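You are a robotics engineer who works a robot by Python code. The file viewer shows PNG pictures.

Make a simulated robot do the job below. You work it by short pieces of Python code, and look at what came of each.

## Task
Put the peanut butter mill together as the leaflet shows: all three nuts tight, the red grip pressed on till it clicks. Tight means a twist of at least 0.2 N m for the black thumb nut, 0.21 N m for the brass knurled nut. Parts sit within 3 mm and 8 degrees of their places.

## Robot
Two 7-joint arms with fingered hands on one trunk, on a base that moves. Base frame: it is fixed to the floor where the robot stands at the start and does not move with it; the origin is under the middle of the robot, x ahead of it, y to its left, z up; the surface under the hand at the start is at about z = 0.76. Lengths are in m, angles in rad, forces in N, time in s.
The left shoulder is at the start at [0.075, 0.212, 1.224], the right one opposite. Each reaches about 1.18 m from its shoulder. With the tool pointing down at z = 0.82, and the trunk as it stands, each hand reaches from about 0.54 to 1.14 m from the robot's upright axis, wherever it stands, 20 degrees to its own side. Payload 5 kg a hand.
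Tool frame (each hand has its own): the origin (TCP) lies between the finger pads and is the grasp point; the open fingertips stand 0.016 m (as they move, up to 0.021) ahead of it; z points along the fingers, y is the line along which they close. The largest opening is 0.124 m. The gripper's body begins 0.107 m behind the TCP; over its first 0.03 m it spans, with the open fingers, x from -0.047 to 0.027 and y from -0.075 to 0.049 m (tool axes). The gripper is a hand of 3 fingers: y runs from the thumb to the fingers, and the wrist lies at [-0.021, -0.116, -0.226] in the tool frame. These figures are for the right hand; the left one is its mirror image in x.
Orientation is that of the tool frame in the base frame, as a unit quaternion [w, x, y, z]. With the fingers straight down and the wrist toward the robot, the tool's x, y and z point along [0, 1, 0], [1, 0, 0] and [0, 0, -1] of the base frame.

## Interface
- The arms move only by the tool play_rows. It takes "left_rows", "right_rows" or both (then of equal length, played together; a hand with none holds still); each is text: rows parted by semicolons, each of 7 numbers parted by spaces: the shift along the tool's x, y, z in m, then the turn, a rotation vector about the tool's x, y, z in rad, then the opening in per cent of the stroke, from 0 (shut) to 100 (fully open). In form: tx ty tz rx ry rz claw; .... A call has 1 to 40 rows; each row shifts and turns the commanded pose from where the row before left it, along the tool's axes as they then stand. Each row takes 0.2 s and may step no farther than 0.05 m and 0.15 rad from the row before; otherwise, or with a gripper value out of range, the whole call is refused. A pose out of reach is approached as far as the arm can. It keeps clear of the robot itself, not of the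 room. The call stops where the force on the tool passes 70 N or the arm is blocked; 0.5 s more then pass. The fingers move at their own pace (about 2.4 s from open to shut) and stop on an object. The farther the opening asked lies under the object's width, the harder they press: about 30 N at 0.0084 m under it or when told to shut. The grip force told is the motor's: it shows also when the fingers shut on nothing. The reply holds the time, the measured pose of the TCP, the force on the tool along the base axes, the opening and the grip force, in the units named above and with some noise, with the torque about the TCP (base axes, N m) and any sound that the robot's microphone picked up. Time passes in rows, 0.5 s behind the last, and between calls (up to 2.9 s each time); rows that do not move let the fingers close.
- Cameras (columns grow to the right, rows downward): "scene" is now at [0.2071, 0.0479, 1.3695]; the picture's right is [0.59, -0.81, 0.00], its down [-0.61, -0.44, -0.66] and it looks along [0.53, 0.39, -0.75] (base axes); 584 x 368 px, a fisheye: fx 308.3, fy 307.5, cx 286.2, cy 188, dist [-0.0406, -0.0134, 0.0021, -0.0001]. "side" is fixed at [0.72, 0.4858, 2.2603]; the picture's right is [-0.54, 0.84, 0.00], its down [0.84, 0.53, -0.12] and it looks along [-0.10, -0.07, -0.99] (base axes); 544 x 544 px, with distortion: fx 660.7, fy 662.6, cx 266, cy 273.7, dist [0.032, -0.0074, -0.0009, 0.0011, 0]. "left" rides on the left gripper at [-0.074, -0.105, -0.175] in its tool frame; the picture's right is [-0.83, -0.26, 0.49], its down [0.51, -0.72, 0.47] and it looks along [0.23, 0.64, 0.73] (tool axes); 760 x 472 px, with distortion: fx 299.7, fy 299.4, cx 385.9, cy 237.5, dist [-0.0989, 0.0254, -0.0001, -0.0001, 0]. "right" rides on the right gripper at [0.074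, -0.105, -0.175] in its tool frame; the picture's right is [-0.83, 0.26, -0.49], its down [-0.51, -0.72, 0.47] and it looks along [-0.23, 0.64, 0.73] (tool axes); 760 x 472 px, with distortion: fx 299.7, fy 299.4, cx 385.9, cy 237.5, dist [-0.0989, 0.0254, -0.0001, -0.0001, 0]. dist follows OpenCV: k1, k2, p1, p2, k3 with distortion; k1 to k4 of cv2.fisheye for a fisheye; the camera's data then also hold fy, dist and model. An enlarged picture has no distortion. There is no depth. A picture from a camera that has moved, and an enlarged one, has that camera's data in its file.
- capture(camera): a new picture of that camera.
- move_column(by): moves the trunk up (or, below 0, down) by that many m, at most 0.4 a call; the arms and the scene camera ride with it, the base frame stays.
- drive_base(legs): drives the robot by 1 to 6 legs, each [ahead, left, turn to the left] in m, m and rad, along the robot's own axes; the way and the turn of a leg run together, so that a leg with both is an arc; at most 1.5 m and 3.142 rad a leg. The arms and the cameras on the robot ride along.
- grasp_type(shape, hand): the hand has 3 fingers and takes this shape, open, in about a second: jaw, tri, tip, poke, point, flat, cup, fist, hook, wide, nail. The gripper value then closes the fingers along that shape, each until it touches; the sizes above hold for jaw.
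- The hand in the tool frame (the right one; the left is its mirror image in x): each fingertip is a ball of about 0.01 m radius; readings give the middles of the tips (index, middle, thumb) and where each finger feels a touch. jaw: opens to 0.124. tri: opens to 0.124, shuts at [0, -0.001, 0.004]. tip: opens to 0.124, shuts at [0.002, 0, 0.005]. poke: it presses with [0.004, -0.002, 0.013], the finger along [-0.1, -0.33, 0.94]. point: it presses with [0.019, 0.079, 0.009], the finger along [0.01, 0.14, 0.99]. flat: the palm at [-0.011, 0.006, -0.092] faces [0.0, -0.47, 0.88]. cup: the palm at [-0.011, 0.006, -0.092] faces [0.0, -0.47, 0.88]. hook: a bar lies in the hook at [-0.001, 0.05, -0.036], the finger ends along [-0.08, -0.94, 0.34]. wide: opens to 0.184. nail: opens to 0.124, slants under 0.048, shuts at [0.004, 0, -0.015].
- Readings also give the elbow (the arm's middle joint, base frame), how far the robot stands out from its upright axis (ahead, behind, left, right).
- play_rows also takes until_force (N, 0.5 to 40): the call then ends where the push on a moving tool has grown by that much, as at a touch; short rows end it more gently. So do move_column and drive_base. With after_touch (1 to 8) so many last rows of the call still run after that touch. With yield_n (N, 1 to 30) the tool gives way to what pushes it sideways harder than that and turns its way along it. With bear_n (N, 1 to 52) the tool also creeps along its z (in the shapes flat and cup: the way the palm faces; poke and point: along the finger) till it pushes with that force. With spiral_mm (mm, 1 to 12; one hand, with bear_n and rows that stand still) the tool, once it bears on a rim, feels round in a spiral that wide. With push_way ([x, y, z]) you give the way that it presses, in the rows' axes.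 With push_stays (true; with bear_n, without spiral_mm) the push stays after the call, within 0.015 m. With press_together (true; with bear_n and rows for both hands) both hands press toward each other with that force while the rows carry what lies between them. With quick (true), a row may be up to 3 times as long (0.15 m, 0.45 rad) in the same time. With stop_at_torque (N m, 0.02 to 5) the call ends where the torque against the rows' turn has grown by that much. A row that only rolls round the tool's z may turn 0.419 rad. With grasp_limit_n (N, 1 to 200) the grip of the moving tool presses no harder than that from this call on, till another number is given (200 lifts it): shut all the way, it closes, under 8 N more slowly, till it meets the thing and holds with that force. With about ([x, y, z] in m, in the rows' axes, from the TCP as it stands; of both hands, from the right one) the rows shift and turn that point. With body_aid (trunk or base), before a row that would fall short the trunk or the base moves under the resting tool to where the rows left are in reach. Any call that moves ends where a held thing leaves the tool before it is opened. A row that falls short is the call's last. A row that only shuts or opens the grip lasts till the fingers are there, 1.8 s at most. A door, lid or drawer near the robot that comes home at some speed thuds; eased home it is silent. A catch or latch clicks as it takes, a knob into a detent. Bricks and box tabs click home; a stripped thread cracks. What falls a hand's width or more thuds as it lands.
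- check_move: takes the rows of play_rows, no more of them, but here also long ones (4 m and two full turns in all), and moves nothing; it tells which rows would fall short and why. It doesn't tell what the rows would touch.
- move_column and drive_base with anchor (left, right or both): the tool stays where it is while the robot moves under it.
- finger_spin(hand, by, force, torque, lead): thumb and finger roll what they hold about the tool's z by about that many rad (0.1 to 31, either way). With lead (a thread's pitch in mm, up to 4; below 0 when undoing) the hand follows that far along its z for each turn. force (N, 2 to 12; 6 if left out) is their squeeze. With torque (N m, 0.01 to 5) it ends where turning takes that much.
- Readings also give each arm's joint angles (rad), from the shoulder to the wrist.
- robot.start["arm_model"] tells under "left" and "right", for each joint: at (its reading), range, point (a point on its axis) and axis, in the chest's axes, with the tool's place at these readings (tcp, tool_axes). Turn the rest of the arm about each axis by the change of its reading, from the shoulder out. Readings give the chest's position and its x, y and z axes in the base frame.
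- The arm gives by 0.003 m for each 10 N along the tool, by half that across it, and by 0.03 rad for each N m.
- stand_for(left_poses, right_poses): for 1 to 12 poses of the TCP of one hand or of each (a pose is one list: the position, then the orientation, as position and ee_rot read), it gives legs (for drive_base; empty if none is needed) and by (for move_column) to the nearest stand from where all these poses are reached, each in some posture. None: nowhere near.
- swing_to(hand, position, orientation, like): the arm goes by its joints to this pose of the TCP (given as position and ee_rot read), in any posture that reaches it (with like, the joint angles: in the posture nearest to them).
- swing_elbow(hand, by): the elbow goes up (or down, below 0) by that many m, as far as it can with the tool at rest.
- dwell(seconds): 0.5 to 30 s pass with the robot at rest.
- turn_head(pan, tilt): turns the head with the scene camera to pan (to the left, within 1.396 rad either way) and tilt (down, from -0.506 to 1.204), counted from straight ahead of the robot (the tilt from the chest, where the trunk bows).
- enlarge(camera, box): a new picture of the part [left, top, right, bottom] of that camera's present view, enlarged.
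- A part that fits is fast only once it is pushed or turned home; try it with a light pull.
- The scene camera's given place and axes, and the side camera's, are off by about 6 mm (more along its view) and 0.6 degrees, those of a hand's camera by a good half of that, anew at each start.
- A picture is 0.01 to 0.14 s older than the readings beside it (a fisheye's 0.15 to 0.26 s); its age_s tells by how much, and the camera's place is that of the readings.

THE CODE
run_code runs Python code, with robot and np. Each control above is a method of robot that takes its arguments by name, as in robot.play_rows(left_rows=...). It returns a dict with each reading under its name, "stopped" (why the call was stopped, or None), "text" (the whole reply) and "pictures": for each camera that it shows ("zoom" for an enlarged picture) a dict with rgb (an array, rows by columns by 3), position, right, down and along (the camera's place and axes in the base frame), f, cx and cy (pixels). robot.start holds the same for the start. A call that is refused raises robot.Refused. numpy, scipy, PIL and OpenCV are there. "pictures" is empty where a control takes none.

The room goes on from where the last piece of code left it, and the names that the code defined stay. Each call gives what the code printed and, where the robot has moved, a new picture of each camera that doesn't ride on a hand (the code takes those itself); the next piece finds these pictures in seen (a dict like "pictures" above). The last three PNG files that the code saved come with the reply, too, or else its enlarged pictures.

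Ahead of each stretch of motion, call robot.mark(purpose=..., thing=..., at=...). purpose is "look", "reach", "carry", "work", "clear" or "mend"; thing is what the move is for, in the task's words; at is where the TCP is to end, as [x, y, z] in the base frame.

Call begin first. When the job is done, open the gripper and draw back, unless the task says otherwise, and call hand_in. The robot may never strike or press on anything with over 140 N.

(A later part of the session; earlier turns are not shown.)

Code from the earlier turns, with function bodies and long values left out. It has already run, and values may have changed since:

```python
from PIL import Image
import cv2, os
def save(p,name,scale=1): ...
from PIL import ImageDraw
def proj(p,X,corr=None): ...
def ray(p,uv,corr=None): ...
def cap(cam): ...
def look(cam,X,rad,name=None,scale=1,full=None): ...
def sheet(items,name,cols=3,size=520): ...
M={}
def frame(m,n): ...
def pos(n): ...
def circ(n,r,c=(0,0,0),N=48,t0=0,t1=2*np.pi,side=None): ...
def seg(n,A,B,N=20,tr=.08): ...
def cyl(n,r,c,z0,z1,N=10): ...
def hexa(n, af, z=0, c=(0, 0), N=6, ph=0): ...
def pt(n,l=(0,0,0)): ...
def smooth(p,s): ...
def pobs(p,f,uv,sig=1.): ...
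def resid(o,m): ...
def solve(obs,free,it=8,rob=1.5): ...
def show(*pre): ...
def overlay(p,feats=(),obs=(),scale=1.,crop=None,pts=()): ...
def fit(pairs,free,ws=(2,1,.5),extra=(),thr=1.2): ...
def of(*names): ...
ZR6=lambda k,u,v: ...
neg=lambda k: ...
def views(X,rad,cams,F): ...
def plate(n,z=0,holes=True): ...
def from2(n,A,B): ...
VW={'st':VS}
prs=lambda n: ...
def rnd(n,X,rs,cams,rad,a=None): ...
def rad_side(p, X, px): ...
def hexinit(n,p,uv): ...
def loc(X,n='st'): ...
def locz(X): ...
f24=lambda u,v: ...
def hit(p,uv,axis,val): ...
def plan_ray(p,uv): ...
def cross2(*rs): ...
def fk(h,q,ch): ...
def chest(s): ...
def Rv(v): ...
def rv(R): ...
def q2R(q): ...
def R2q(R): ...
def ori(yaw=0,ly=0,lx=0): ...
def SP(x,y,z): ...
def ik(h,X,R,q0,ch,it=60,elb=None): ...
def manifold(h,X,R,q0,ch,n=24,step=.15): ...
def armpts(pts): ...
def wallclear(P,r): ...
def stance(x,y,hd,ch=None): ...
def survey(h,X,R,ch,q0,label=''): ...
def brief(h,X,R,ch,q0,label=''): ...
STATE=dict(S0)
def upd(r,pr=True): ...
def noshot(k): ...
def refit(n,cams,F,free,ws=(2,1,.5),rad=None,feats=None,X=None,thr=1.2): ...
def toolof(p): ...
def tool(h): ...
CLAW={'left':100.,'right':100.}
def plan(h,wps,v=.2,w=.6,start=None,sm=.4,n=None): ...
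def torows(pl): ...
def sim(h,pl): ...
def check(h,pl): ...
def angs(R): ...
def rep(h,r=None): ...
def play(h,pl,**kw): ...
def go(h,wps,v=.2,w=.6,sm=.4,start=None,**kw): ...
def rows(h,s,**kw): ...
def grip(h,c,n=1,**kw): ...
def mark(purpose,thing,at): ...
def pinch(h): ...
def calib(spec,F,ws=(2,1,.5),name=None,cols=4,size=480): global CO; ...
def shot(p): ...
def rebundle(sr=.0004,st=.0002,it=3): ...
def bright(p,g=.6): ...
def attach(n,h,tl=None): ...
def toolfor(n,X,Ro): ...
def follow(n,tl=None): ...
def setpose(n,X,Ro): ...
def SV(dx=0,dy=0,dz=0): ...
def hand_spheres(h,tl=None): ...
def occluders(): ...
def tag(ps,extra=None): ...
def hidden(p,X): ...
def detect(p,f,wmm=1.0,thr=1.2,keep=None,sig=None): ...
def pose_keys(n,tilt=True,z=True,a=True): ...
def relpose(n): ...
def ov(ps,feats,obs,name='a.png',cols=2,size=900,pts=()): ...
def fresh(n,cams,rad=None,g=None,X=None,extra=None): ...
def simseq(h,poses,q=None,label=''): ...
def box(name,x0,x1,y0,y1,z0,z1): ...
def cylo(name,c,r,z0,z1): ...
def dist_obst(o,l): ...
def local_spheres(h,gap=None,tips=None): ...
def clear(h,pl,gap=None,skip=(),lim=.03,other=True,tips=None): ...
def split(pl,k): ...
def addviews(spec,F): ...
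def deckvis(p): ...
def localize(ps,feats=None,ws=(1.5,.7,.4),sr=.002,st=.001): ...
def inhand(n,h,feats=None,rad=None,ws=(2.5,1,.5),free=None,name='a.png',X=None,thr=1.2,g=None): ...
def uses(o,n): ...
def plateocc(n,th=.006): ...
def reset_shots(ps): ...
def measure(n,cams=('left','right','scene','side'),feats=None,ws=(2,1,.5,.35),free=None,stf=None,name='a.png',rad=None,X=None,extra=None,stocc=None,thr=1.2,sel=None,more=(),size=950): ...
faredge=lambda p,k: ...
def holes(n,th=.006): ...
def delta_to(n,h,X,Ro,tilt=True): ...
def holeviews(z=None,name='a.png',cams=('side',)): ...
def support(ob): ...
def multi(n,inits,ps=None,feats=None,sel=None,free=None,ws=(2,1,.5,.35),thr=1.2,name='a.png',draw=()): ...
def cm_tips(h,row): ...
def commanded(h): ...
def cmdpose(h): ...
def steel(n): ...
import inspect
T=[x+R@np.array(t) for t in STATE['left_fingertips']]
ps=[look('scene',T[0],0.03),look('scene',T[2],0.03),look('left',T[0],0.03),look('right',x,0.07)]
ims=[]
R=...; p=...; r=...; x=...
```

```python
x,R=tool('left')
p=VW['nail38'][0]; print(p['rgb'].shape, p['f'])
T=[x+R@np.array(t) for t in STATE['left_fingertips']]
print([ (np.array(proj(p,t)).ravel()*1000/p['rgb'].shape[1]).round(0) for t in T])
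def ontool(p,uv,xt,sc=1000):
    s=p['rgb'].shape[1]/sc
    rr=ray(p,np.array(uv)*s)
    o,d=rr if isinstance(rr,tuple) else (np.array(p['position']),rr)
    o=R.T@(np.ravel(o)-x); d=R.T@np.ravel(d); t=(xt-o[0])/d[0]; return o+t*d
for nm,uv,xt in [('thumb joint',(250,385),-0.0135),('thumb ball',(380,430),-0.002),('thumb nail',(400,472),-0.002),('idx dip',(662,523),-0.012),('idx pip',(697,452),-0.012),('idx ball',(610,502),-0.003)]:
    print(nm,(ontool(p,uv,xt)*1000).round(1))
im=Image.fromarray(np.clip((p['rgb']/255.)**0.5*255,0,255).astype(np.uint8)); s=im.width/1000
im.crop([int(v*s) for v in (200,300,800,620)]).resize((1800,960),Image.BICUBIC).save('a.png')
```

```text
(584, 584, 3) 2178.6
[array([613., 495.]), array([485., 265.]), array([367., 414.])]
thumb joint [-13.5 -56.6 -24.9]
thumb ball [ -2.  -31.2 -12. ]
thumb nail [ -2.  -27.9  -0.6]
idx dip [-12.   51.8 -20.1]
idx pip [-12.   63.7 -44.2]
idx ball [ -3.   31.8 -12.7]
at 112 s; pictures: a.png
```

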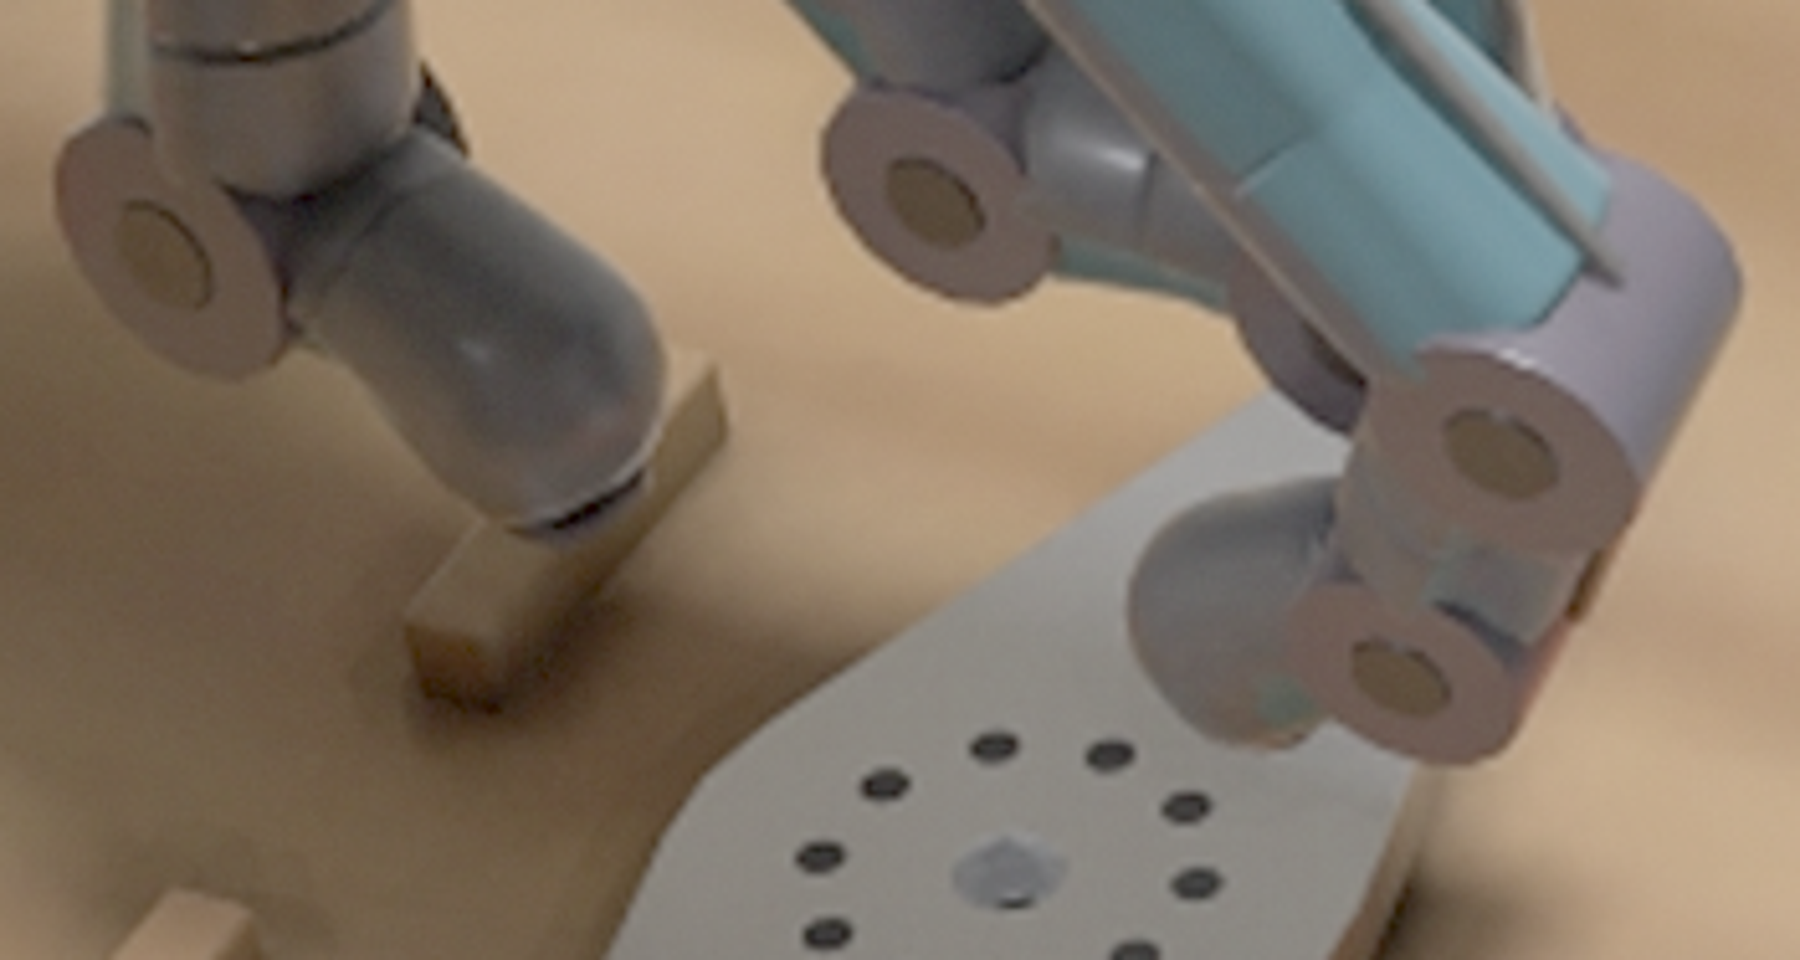

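```python
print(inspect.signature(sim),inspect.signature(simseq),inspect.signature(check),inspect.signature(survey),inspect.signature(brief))
X=pos('C'); print(locz(X))
pl=plan('left',[(SP(-0.0607,0.254,0.815),ori(-3.7,0,0))],v=0.1,w=0.7)
print(type(pl),len(pl))
print(clear('left',pl))
try: print(check('left',pl))
except Exception as e: print('err',e)
p=look('side',SP(-0.02,0.3,0.77),0.2,full=True); sheet([p],'a.png',1,1200)
print({k:round(v,5) for k,v in M.items() if k.startswith('stl.') or k.startswith('pl.')})
```

```text
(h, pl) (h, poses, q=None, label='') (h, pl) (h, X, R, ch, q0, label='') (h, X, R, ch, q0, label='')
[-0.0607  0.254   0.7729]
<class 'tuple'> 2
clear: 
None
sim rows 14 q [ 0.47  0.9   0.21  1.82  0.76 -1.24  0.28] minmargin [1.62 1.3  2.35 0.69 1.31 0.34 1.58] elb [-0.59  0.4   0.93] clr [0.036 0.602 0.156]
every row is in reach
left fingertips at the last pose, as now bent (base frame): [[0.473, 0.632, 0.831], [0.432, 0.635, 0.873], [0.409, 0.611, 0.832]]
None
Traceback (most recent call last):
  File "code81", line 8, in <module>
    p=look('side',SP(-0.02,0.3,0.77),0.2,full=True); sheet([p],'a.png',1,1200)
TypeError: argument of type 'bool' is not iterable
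at 112 s; pictures: scene, side
```

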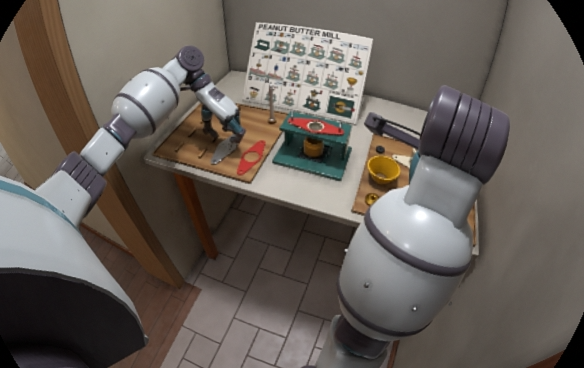

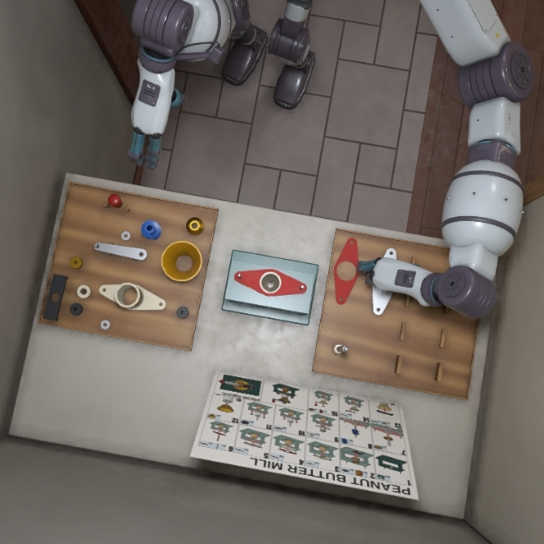

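```python
mark('mend','steel sieve plate',SP(-0.0607,0.254,0.775))
r=go('left',[(SP(-0.0607,0.254,0.812),ori(-3.7,0,0))],v=0.1,w=0.7)
r=robot.grasp_type(shape='wide',hand='left'); upd(r,False); CLAW['left']=100; rep('left')
X=pos('C')
ps=[look(c,X,0.13) for c in ('left','scene','side')]
sheet(ps,'a.png',2,900)
print({k:round(v,5) for k,v in M.items() if k.startswith('stl.') or k.startswith('pl.')})
```

```text
left t 115.3 at [-0.062   0.2562  0.8117] ang [-3.61  0.22  0.03] F [-0.1 -0.5  0.4] T [-0.01 -0.01  0.01] gap 0.0479 grip 0.1
   tips [[-0.003, 0.0331, -0.0153], [0.0133, -0.0043, -0.0566], [-0.0024, -0.0338, -0.016]] q [0.468, 0.885, 0.227, 1.824, 0.761, -1.25, 0.265] elb [-0.59  0.39  0.93] clr [0.095 0.605 0.19 ]
   ! left joints allow a turn about the tool's z of: [3.316, -1.396]
left t 116.2 at [-0.062   0.2561  0.8118] ang [-3.76  0.16  0.05] F [0.2 0.4 0. ] T [-0.02  0.04  0.03] gap 0.1769 grip 0.1
   tips [[-0.0078, 0.0966, -0.0167], [0.0157, 0.0972, -0.0163], [0.001, -0.1012, -0.0161]] q [0.468, 0.885, 0.227, 1.824, 0.763, -1.25, 0.262] elb [-0.59  0.39  0.93] clr [0.095 0.605 0.19 ]
{'pl.hr': np.float64(0.0038), 'pl.w1': np.float64(0.02676), 'pl.w2': np.float64(0.01199), 'stl.r': np.float64(0.00471), 'stl.pr': np.float64(0.01549), 'stl.r2': np.float64(0.00199), 'stl.hr': np.float64(0.00408), 'stl.w1': np.float64(0.02638), 'stl.w2': np.float64(0.01164), 'stl.ph': 0.31416}
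at 117 s; pictures: scene, side, a.png
```

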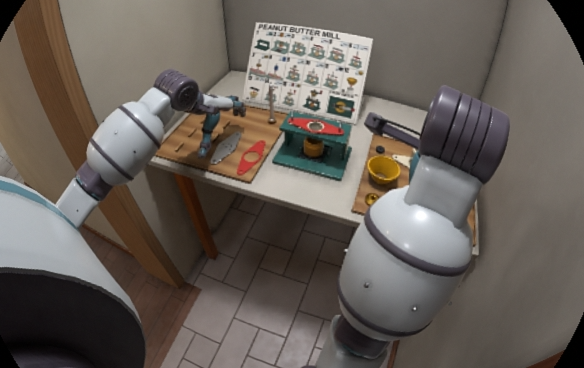

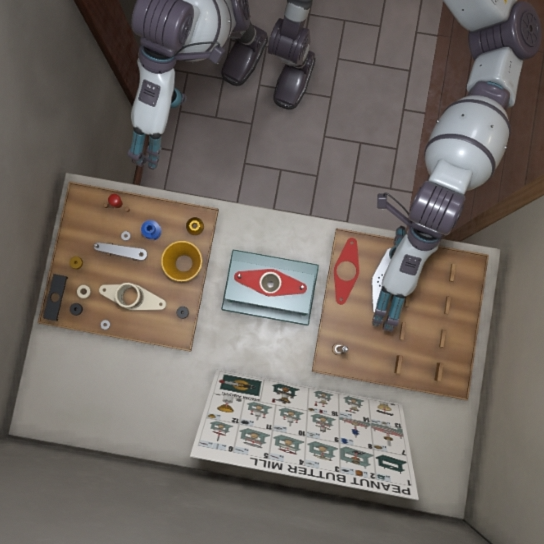

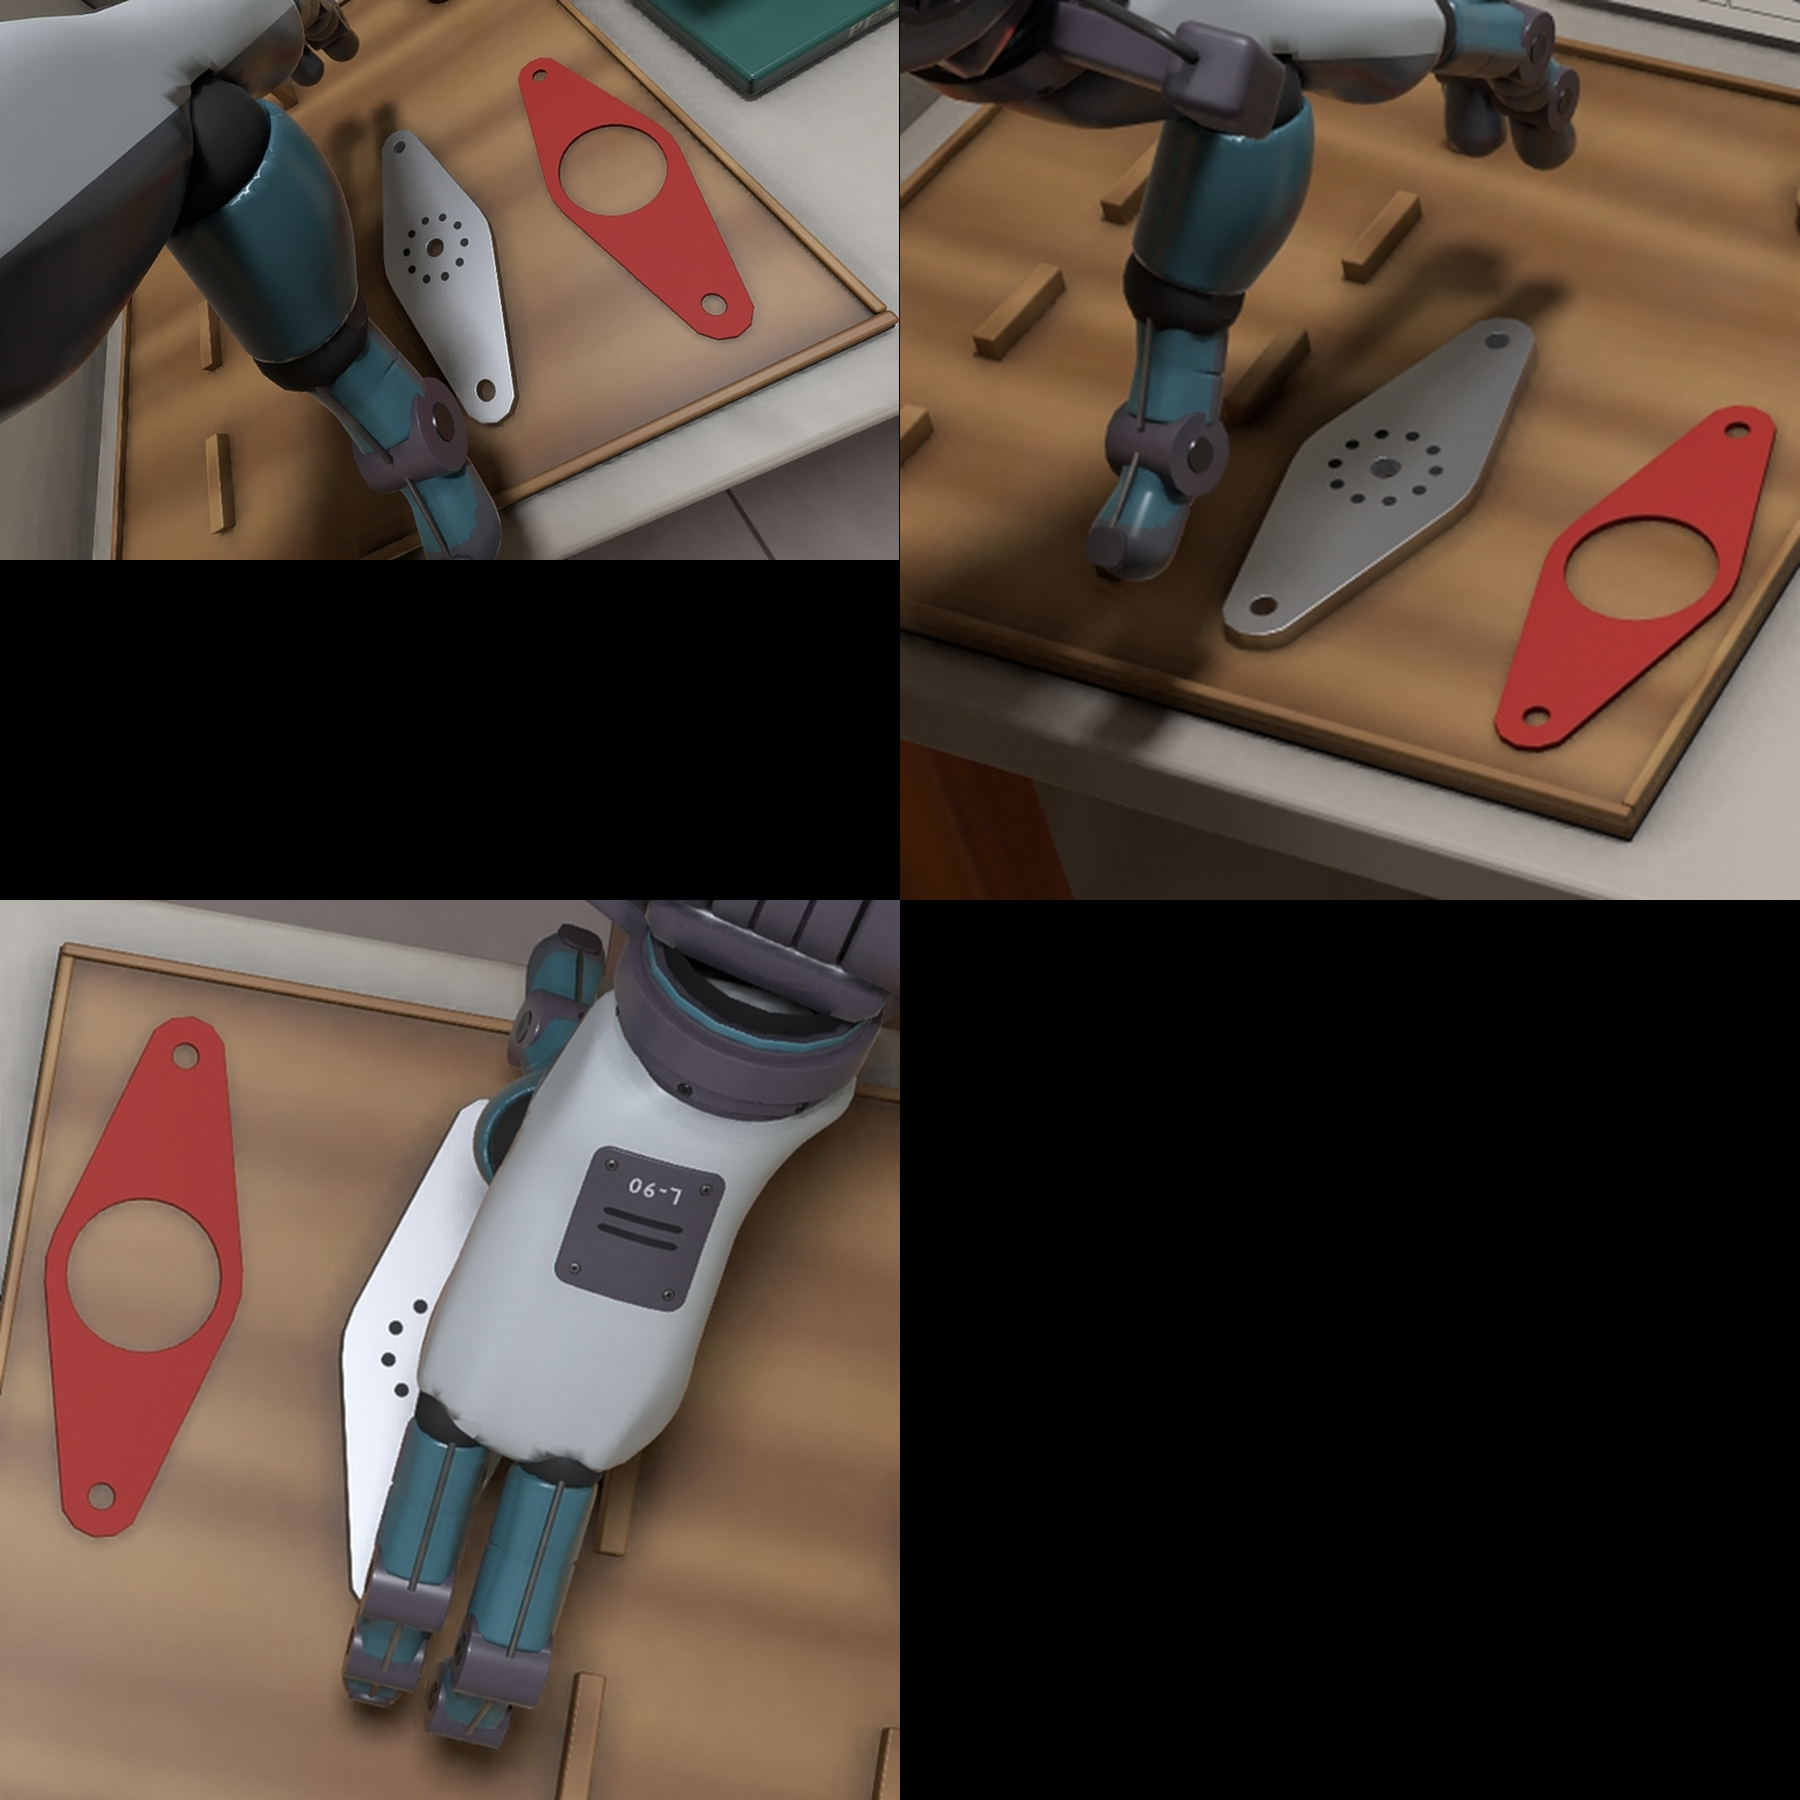

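```python
r=grip('left',88,1)
X=pos('C')
ps=fresh('C',['left','scene','side'],0.1)
o,Ro=inhand('C','left',name='b.png')
Rn,on=frame(M,'C')
print('model',locz(on),np.degrees(M['C.a']-M['st.a']))
# plate end lengths from the left cam
p=look('left',X,0.1)
def topview(p,n,x0,x1,y0,y1,res=8000,z=0):
    xs=np.arange(x0,x1,1/res); ys=np.arange(y0,y1,1/res)
    Rn,on=frame(M,n); G=np.stack(np.meshgrid(xs,ys,indexing='ij'),-1).reshape(-1,2)
    P=on+np.c_[G,np.full(len(G),z)]@Rn.T
    uv=np.array(proj(p,P)).reshape(len(xs),len(ys),2).astype(np.float32)
    return cv2.remap(p['rgb'],uv[...,0],uv[...,1],cv2.INTER_CUBIC)
ims=[]
for q in ps[:2]:
    im=Image.fromarray(topview(q,'C',-0.035,0.035,-0.11,0.11)); d=ImageDraw.Draw(im)
    for y in (-0.1,-0.09,-0.08,-0.077,-0.07,0.07,0.077,0.08,0.09): u=(y+0.11)*8000; d.line([(u,200),(u,360)],fill=(0,255,0) if abs(y)==0.077 else (0,0,255))
    ims.append(im)
Wd=Image.new('RGB',(ims[0].width,ims[0].height*2)); [Wd.paste(im,(0,i*im.height)) for i,im in enumerate(ims)]; Wd.save('a.png')
```

```text
left t 118.5 at [-0.0621  0.2561  0.8118] ang [-3.75  0.16  0.04] F [-0.5  0.4 -0.2] T [-0.03  0.    0.01] gap 0.1646 grip 10.3
   tips [[-0.0078, 0.0891, -0.0091], [0.0146, 0.0901, -0.0074], [-0.0002, -0.0929, -0.0094]] q [0.468, 0.885, 0.227, 1.824, 0.763, -1.25, 0.262] elb [-0.59  0.39  0.93] clr [0.095 0.605 0.19 ]
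   ! left_mean force: [0.17, -0.01, 0.03]
   ! right_mean force: [-0.06, 0.18, 0.07]
   ! left joints allow a turn about the tool's z of: [3.316, -1.396]
C res 0.52 seen at [-0.0588  0.2538  0.7728] in tool [-0.002   0.0034  0.039 ] yaw to tool -89.79
model [-0.0607  0.254   0.7729] -93.72290520383993
at 118 s; pictures: scene, side, b.png, a.png
```

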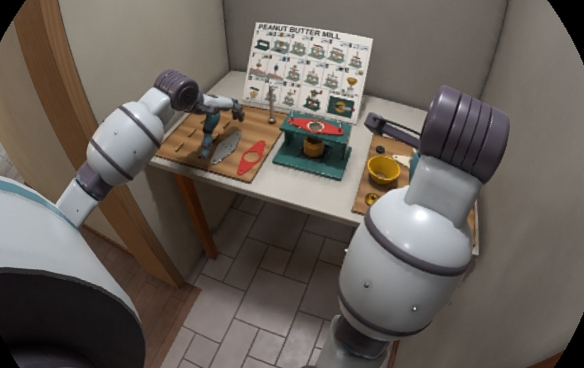

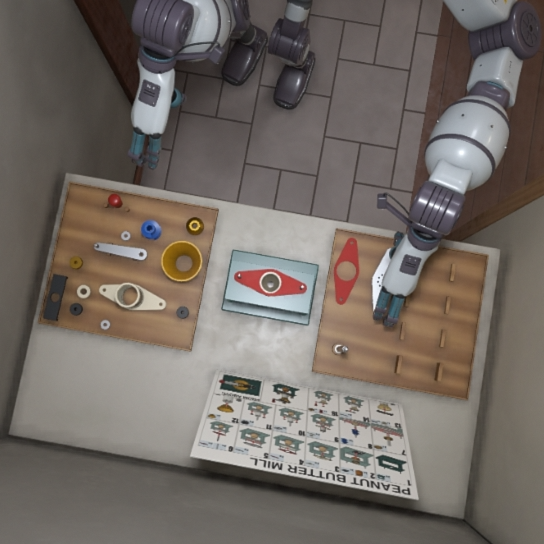

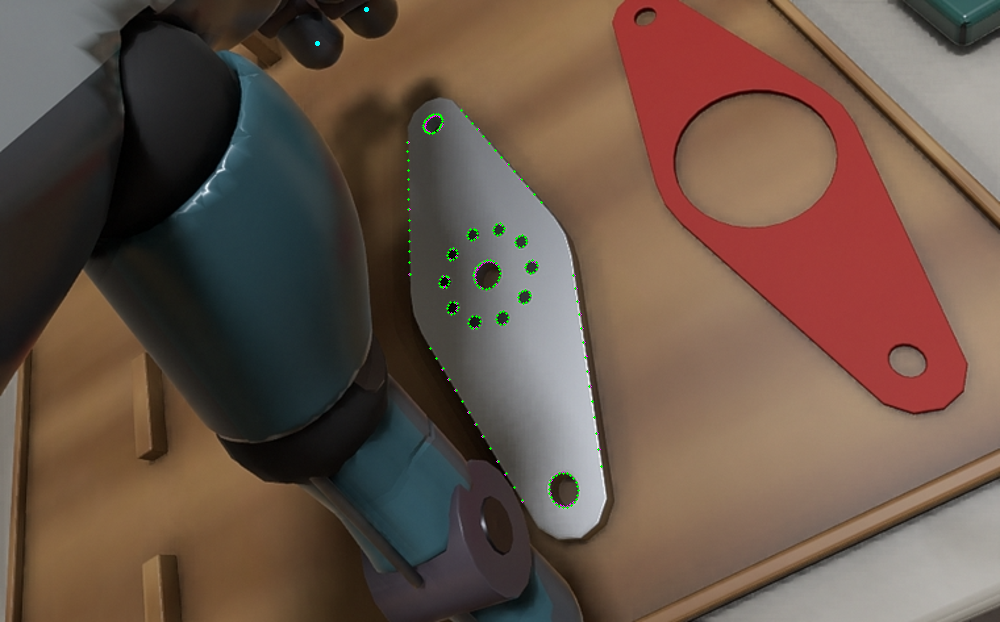

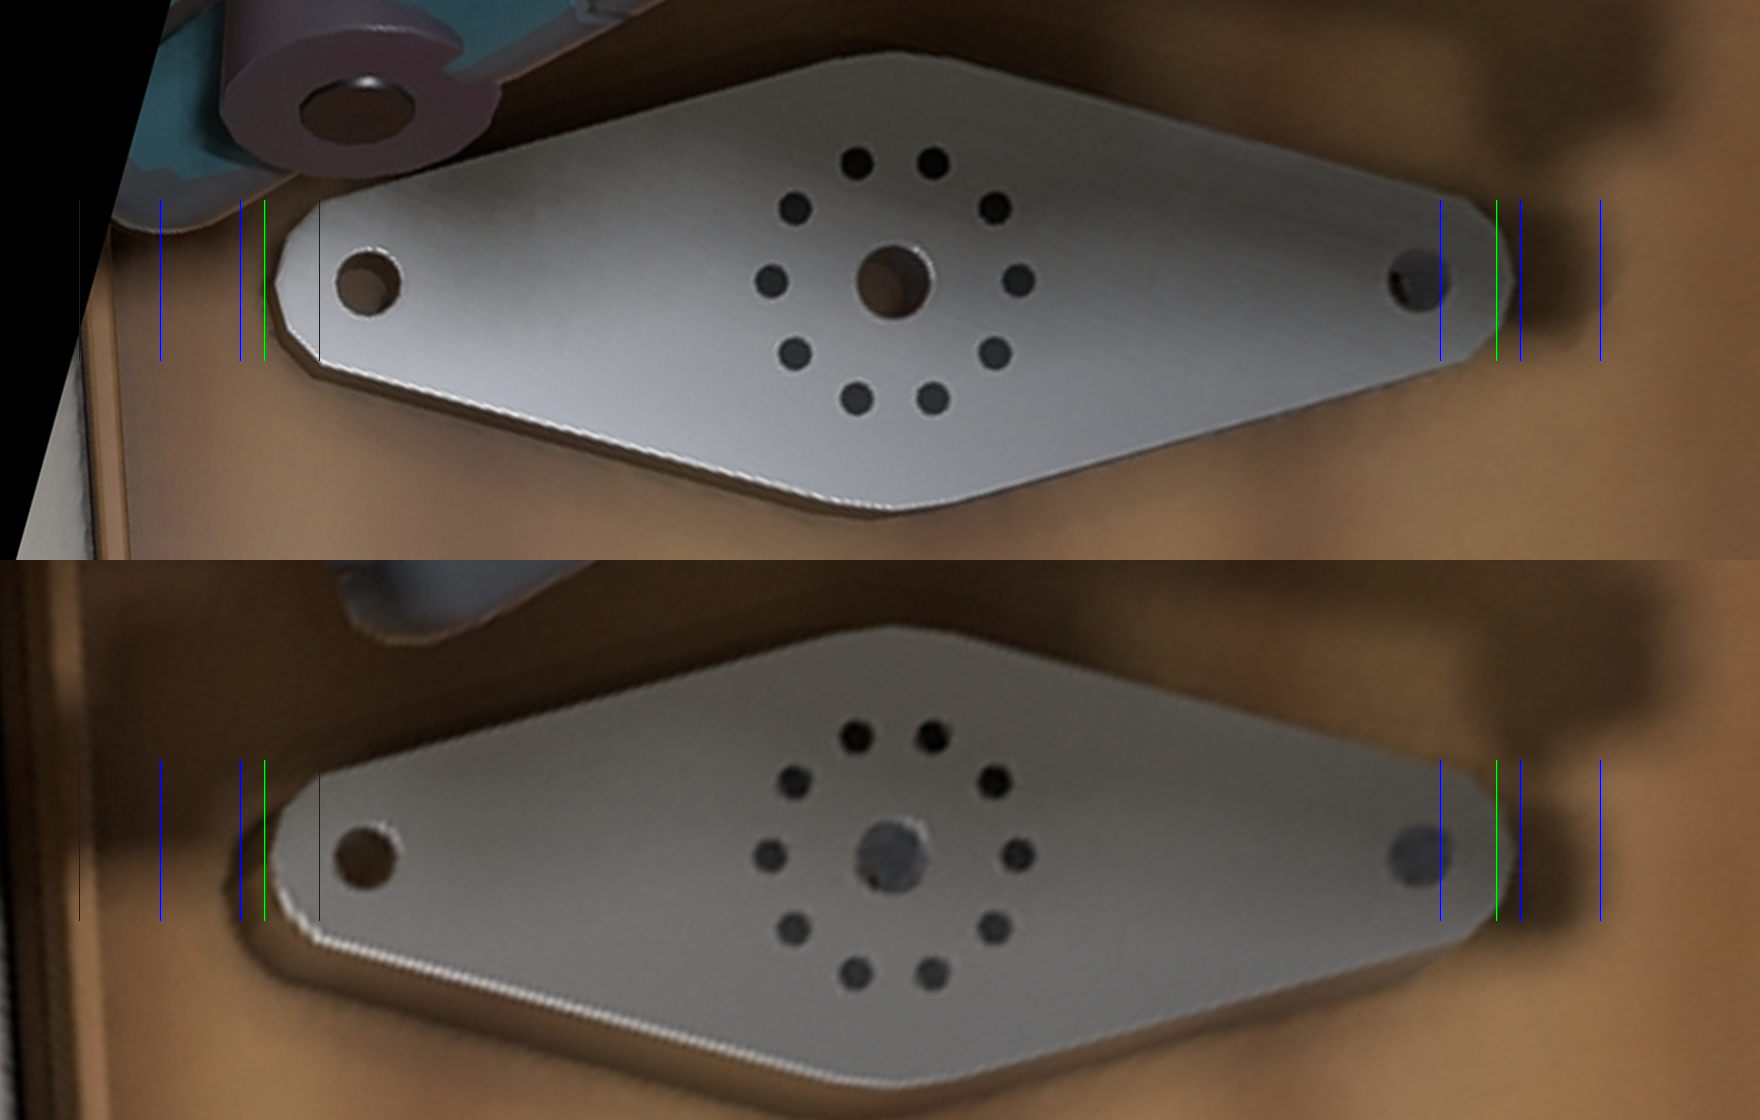

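```python
setpose('C',o,Ro)
R=ori(-4.6,0,0); Xc=pos('C')
X=Xc-R@np.array([0.002,0,0]); X[2]=0.783
r=go('left',[(X,R,{'claw':85})],v=0.06,w=0.3)
r=rows('left','0 0 0 0 0 0 85')
o,Ro=inhand('C','left',name='b.png')
ps=[look(c,pos('C'),0.11) for c in ('scene',)]
sheet(ps,'a.png',1,1000)
```

```text
left t 119.8 at [-0.0588  0.2518  0.784 ] ang [-4.81 -0.22 -0.19] F [-0.2 -0.1  0.1] T [-0.03  0.01  0.03] gap 0.1561 grip 0.0
   tips [[-0.0099, 0.0878, -0.0073], [0.0151, 0.0881, -0.0058], [0.0001, -0.0887, -0.0076]] q [0.471, 0.866, 0.19, 1.787, 0.744, -1.206, 0.236] elb [-0.59  0.39  0.92] clr [0.099 0.603 0.17 ]
   ! left joints allow a turn about the tool's z of: [3.316, -4.014]
left t 120.1 at [-0.0588  0.2519  0.7841] ang [-4.81 -0.23 -0.18] F [ 0.4  0.5 -0.2] T [ 0.03 -0.02  0.03] gap 0.1561 grip 0.1
   tips [[-0.0099, 0.0878, -0.0073], [0.0151, 0.0881, -0.0058], [0.0001, -0.0887, -0.0076]] q [0.471, 0.866, 0.19, 1.787, 0.744, -1.206, 0.236] elb [-0.59  0.39  0.92] clr [0.099 0.603 0.17 ]
   ! left_mean force: [0.01, 0.5, -0.56]
   ! right_mean force: [-0.06, 0.14, -0.43]
   ! left joints allow a turn about the tool's z of: [3.316, -4.014]
C res 0.72 seen at [-0.0594  0.2535  0.7736] in tool [ 0.0015 -0.0007  0.0105] yaw to tool -88.68
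at 120 s; pictures: scene, side, b.png, a.png
```

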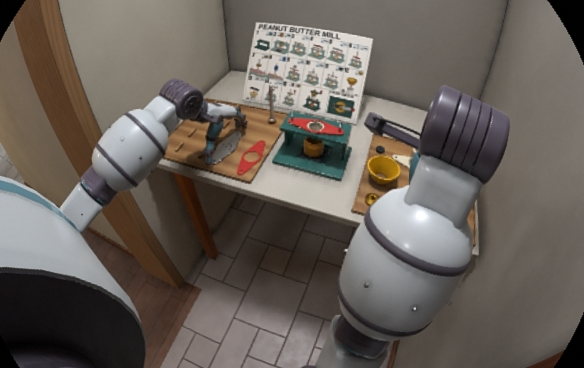

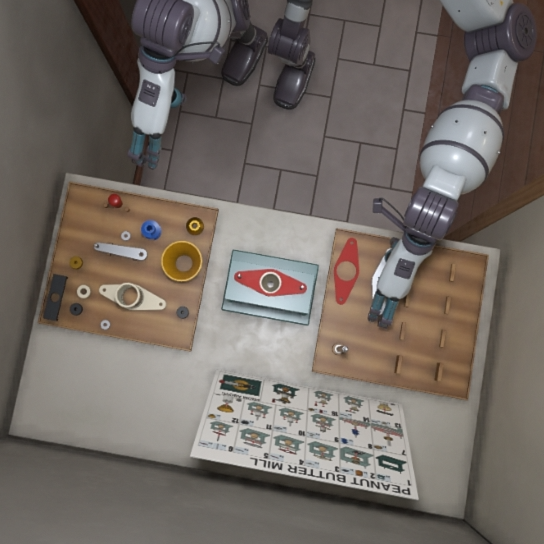

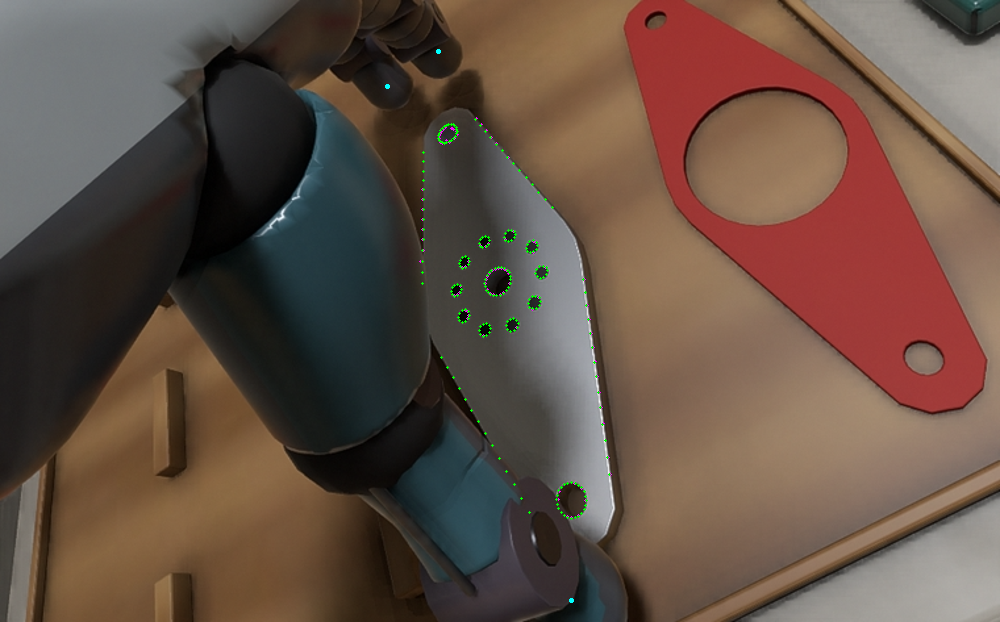

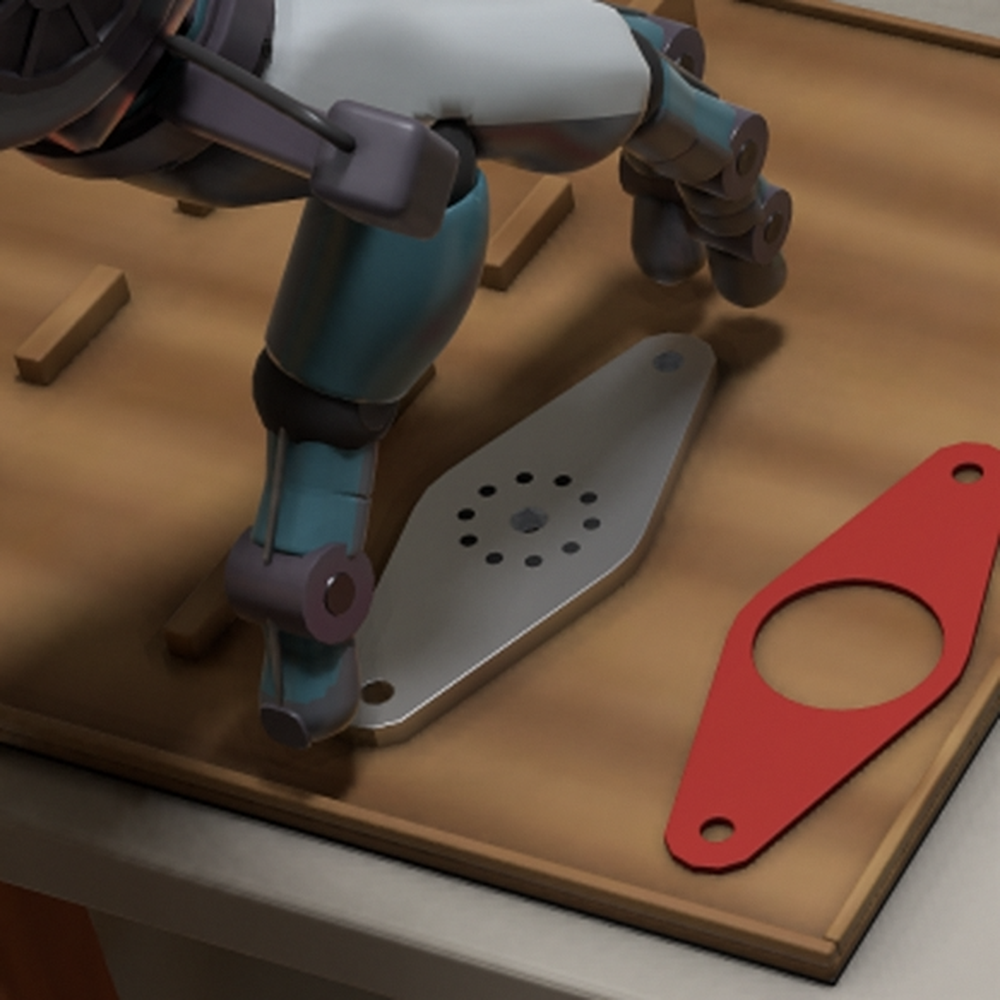

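```python
x,R=tool('left'); p=ps[0]
T=[x+R@np.array(t) for t in STATE['left_fingertips']]
print([ (np.array(proj(p,t)).ravel()*1000/p['rgb'].shape[1]).round(0) for t in T])
for nm,uv,xt in [('thumb joint',(338,593),-0.0125),('thumb ball',(311,693),0),('nail',(290,742),0),('idx dip',(770,226),-0.020),('idx ball',(748,268),-0.0099)]:
    print(nm,(ontool(p,uv,xt)*1000).round(1))
q=look('right',T[2],0.05); print(q is None)
q=look('left',T[2],0.04); q2=look('side',T[2],0.05); sheet([q,q2],'a.png',2,900)
```

```text
[array([743., 264.]), array([659., 242.]), array([297., 690.])]
thumb joint [-12.5 -81.7 -35.9]
thumb ball [  0.  -84.7  -3.4]
nail [  0.  -94.9   3. ]
idx dip [-20.   86.8 -22.8]
idx ball [-9.9 89.6 -4.9]
True
at 120 s; pictures: a.png
```

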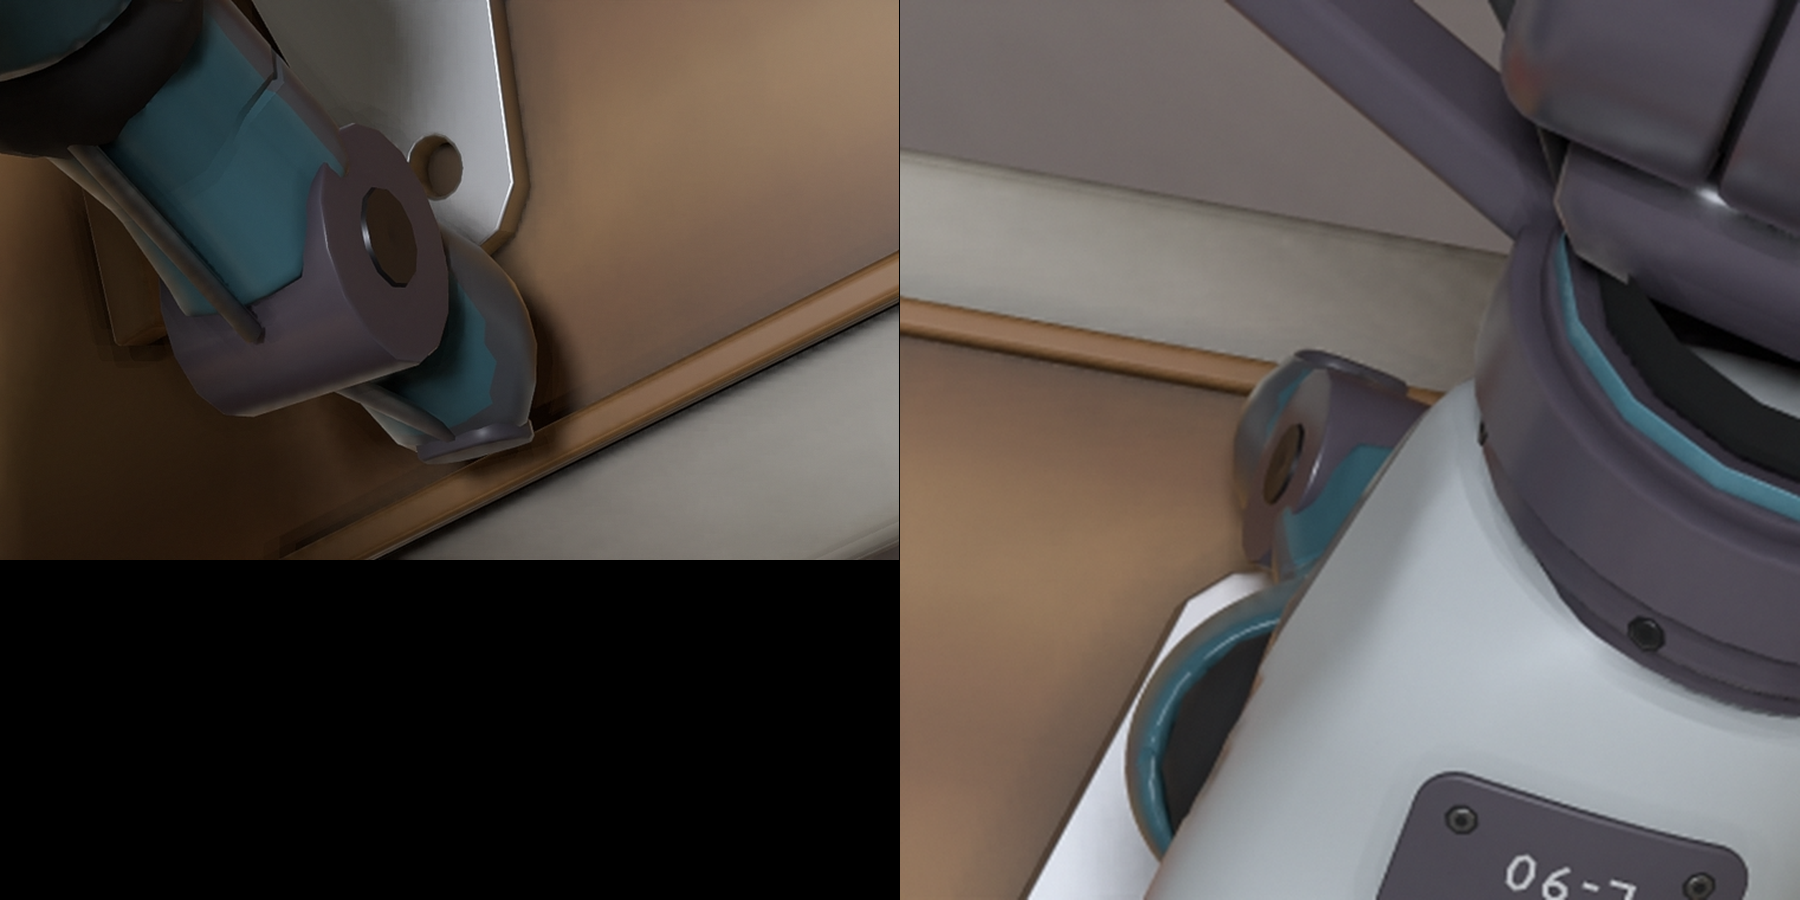

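```python
r=rows('left',';'.join(['0 0 0.004 0 0 0 85']*3+['0 0 0.0015 0 0 0 85']*4),until_force=2.5)
print(STATE.get('left_touch'))
x,R=tool('left'); T=[x+R@np.array(t) for t in STATE['left_fingertips']]
print([locz(t) for t in T])
sheet([look('left',T[2],0.04),look('left',(T[0]+T[1])/2,0.04),look('scene',pos('C'),0.11)],'a.png',2,900)
```

```text
left t 121.8 at [-0.0601  0.2513  0.7699] ang [-4.83 -0.2  -0.26] F [-0.1 -0.4  0.4] T [ 0.01 -0.06  0.01] gap 0.1568 grip 0.1
   tips [[-0.0099, 0.0878, -0.0073], [0.0151, 0.0881, -0.0058], [0.0003, -0.0899, -0.0076]] q [0.463, 0.855, 0.185, 1.777, 0.733, -1.183, 0.23] elb [-0.59  0.38  0.91] clr [0.101 0.602 0.163]
   ! left_touch: [-, [0.01, 0.092, 0.0047], -]
   ! left joints allow a turn about the tool's z of: [3.316, -1.571]
   ! stopped in row 6 (left hand): the force on the tool changed by as much as was asked; the commanded pose now lies on the row's line, as far along as the tool got
[None, [0.01, 0.092, 0.0047], None]
[array([0.0266, 0.234 , 0.7767]), array([0.029 , 0.2589, 0.7753]), array([-0.1496,  0.2591,  0.7779])]
at 122 s; pictures: scene, side, a.png
```

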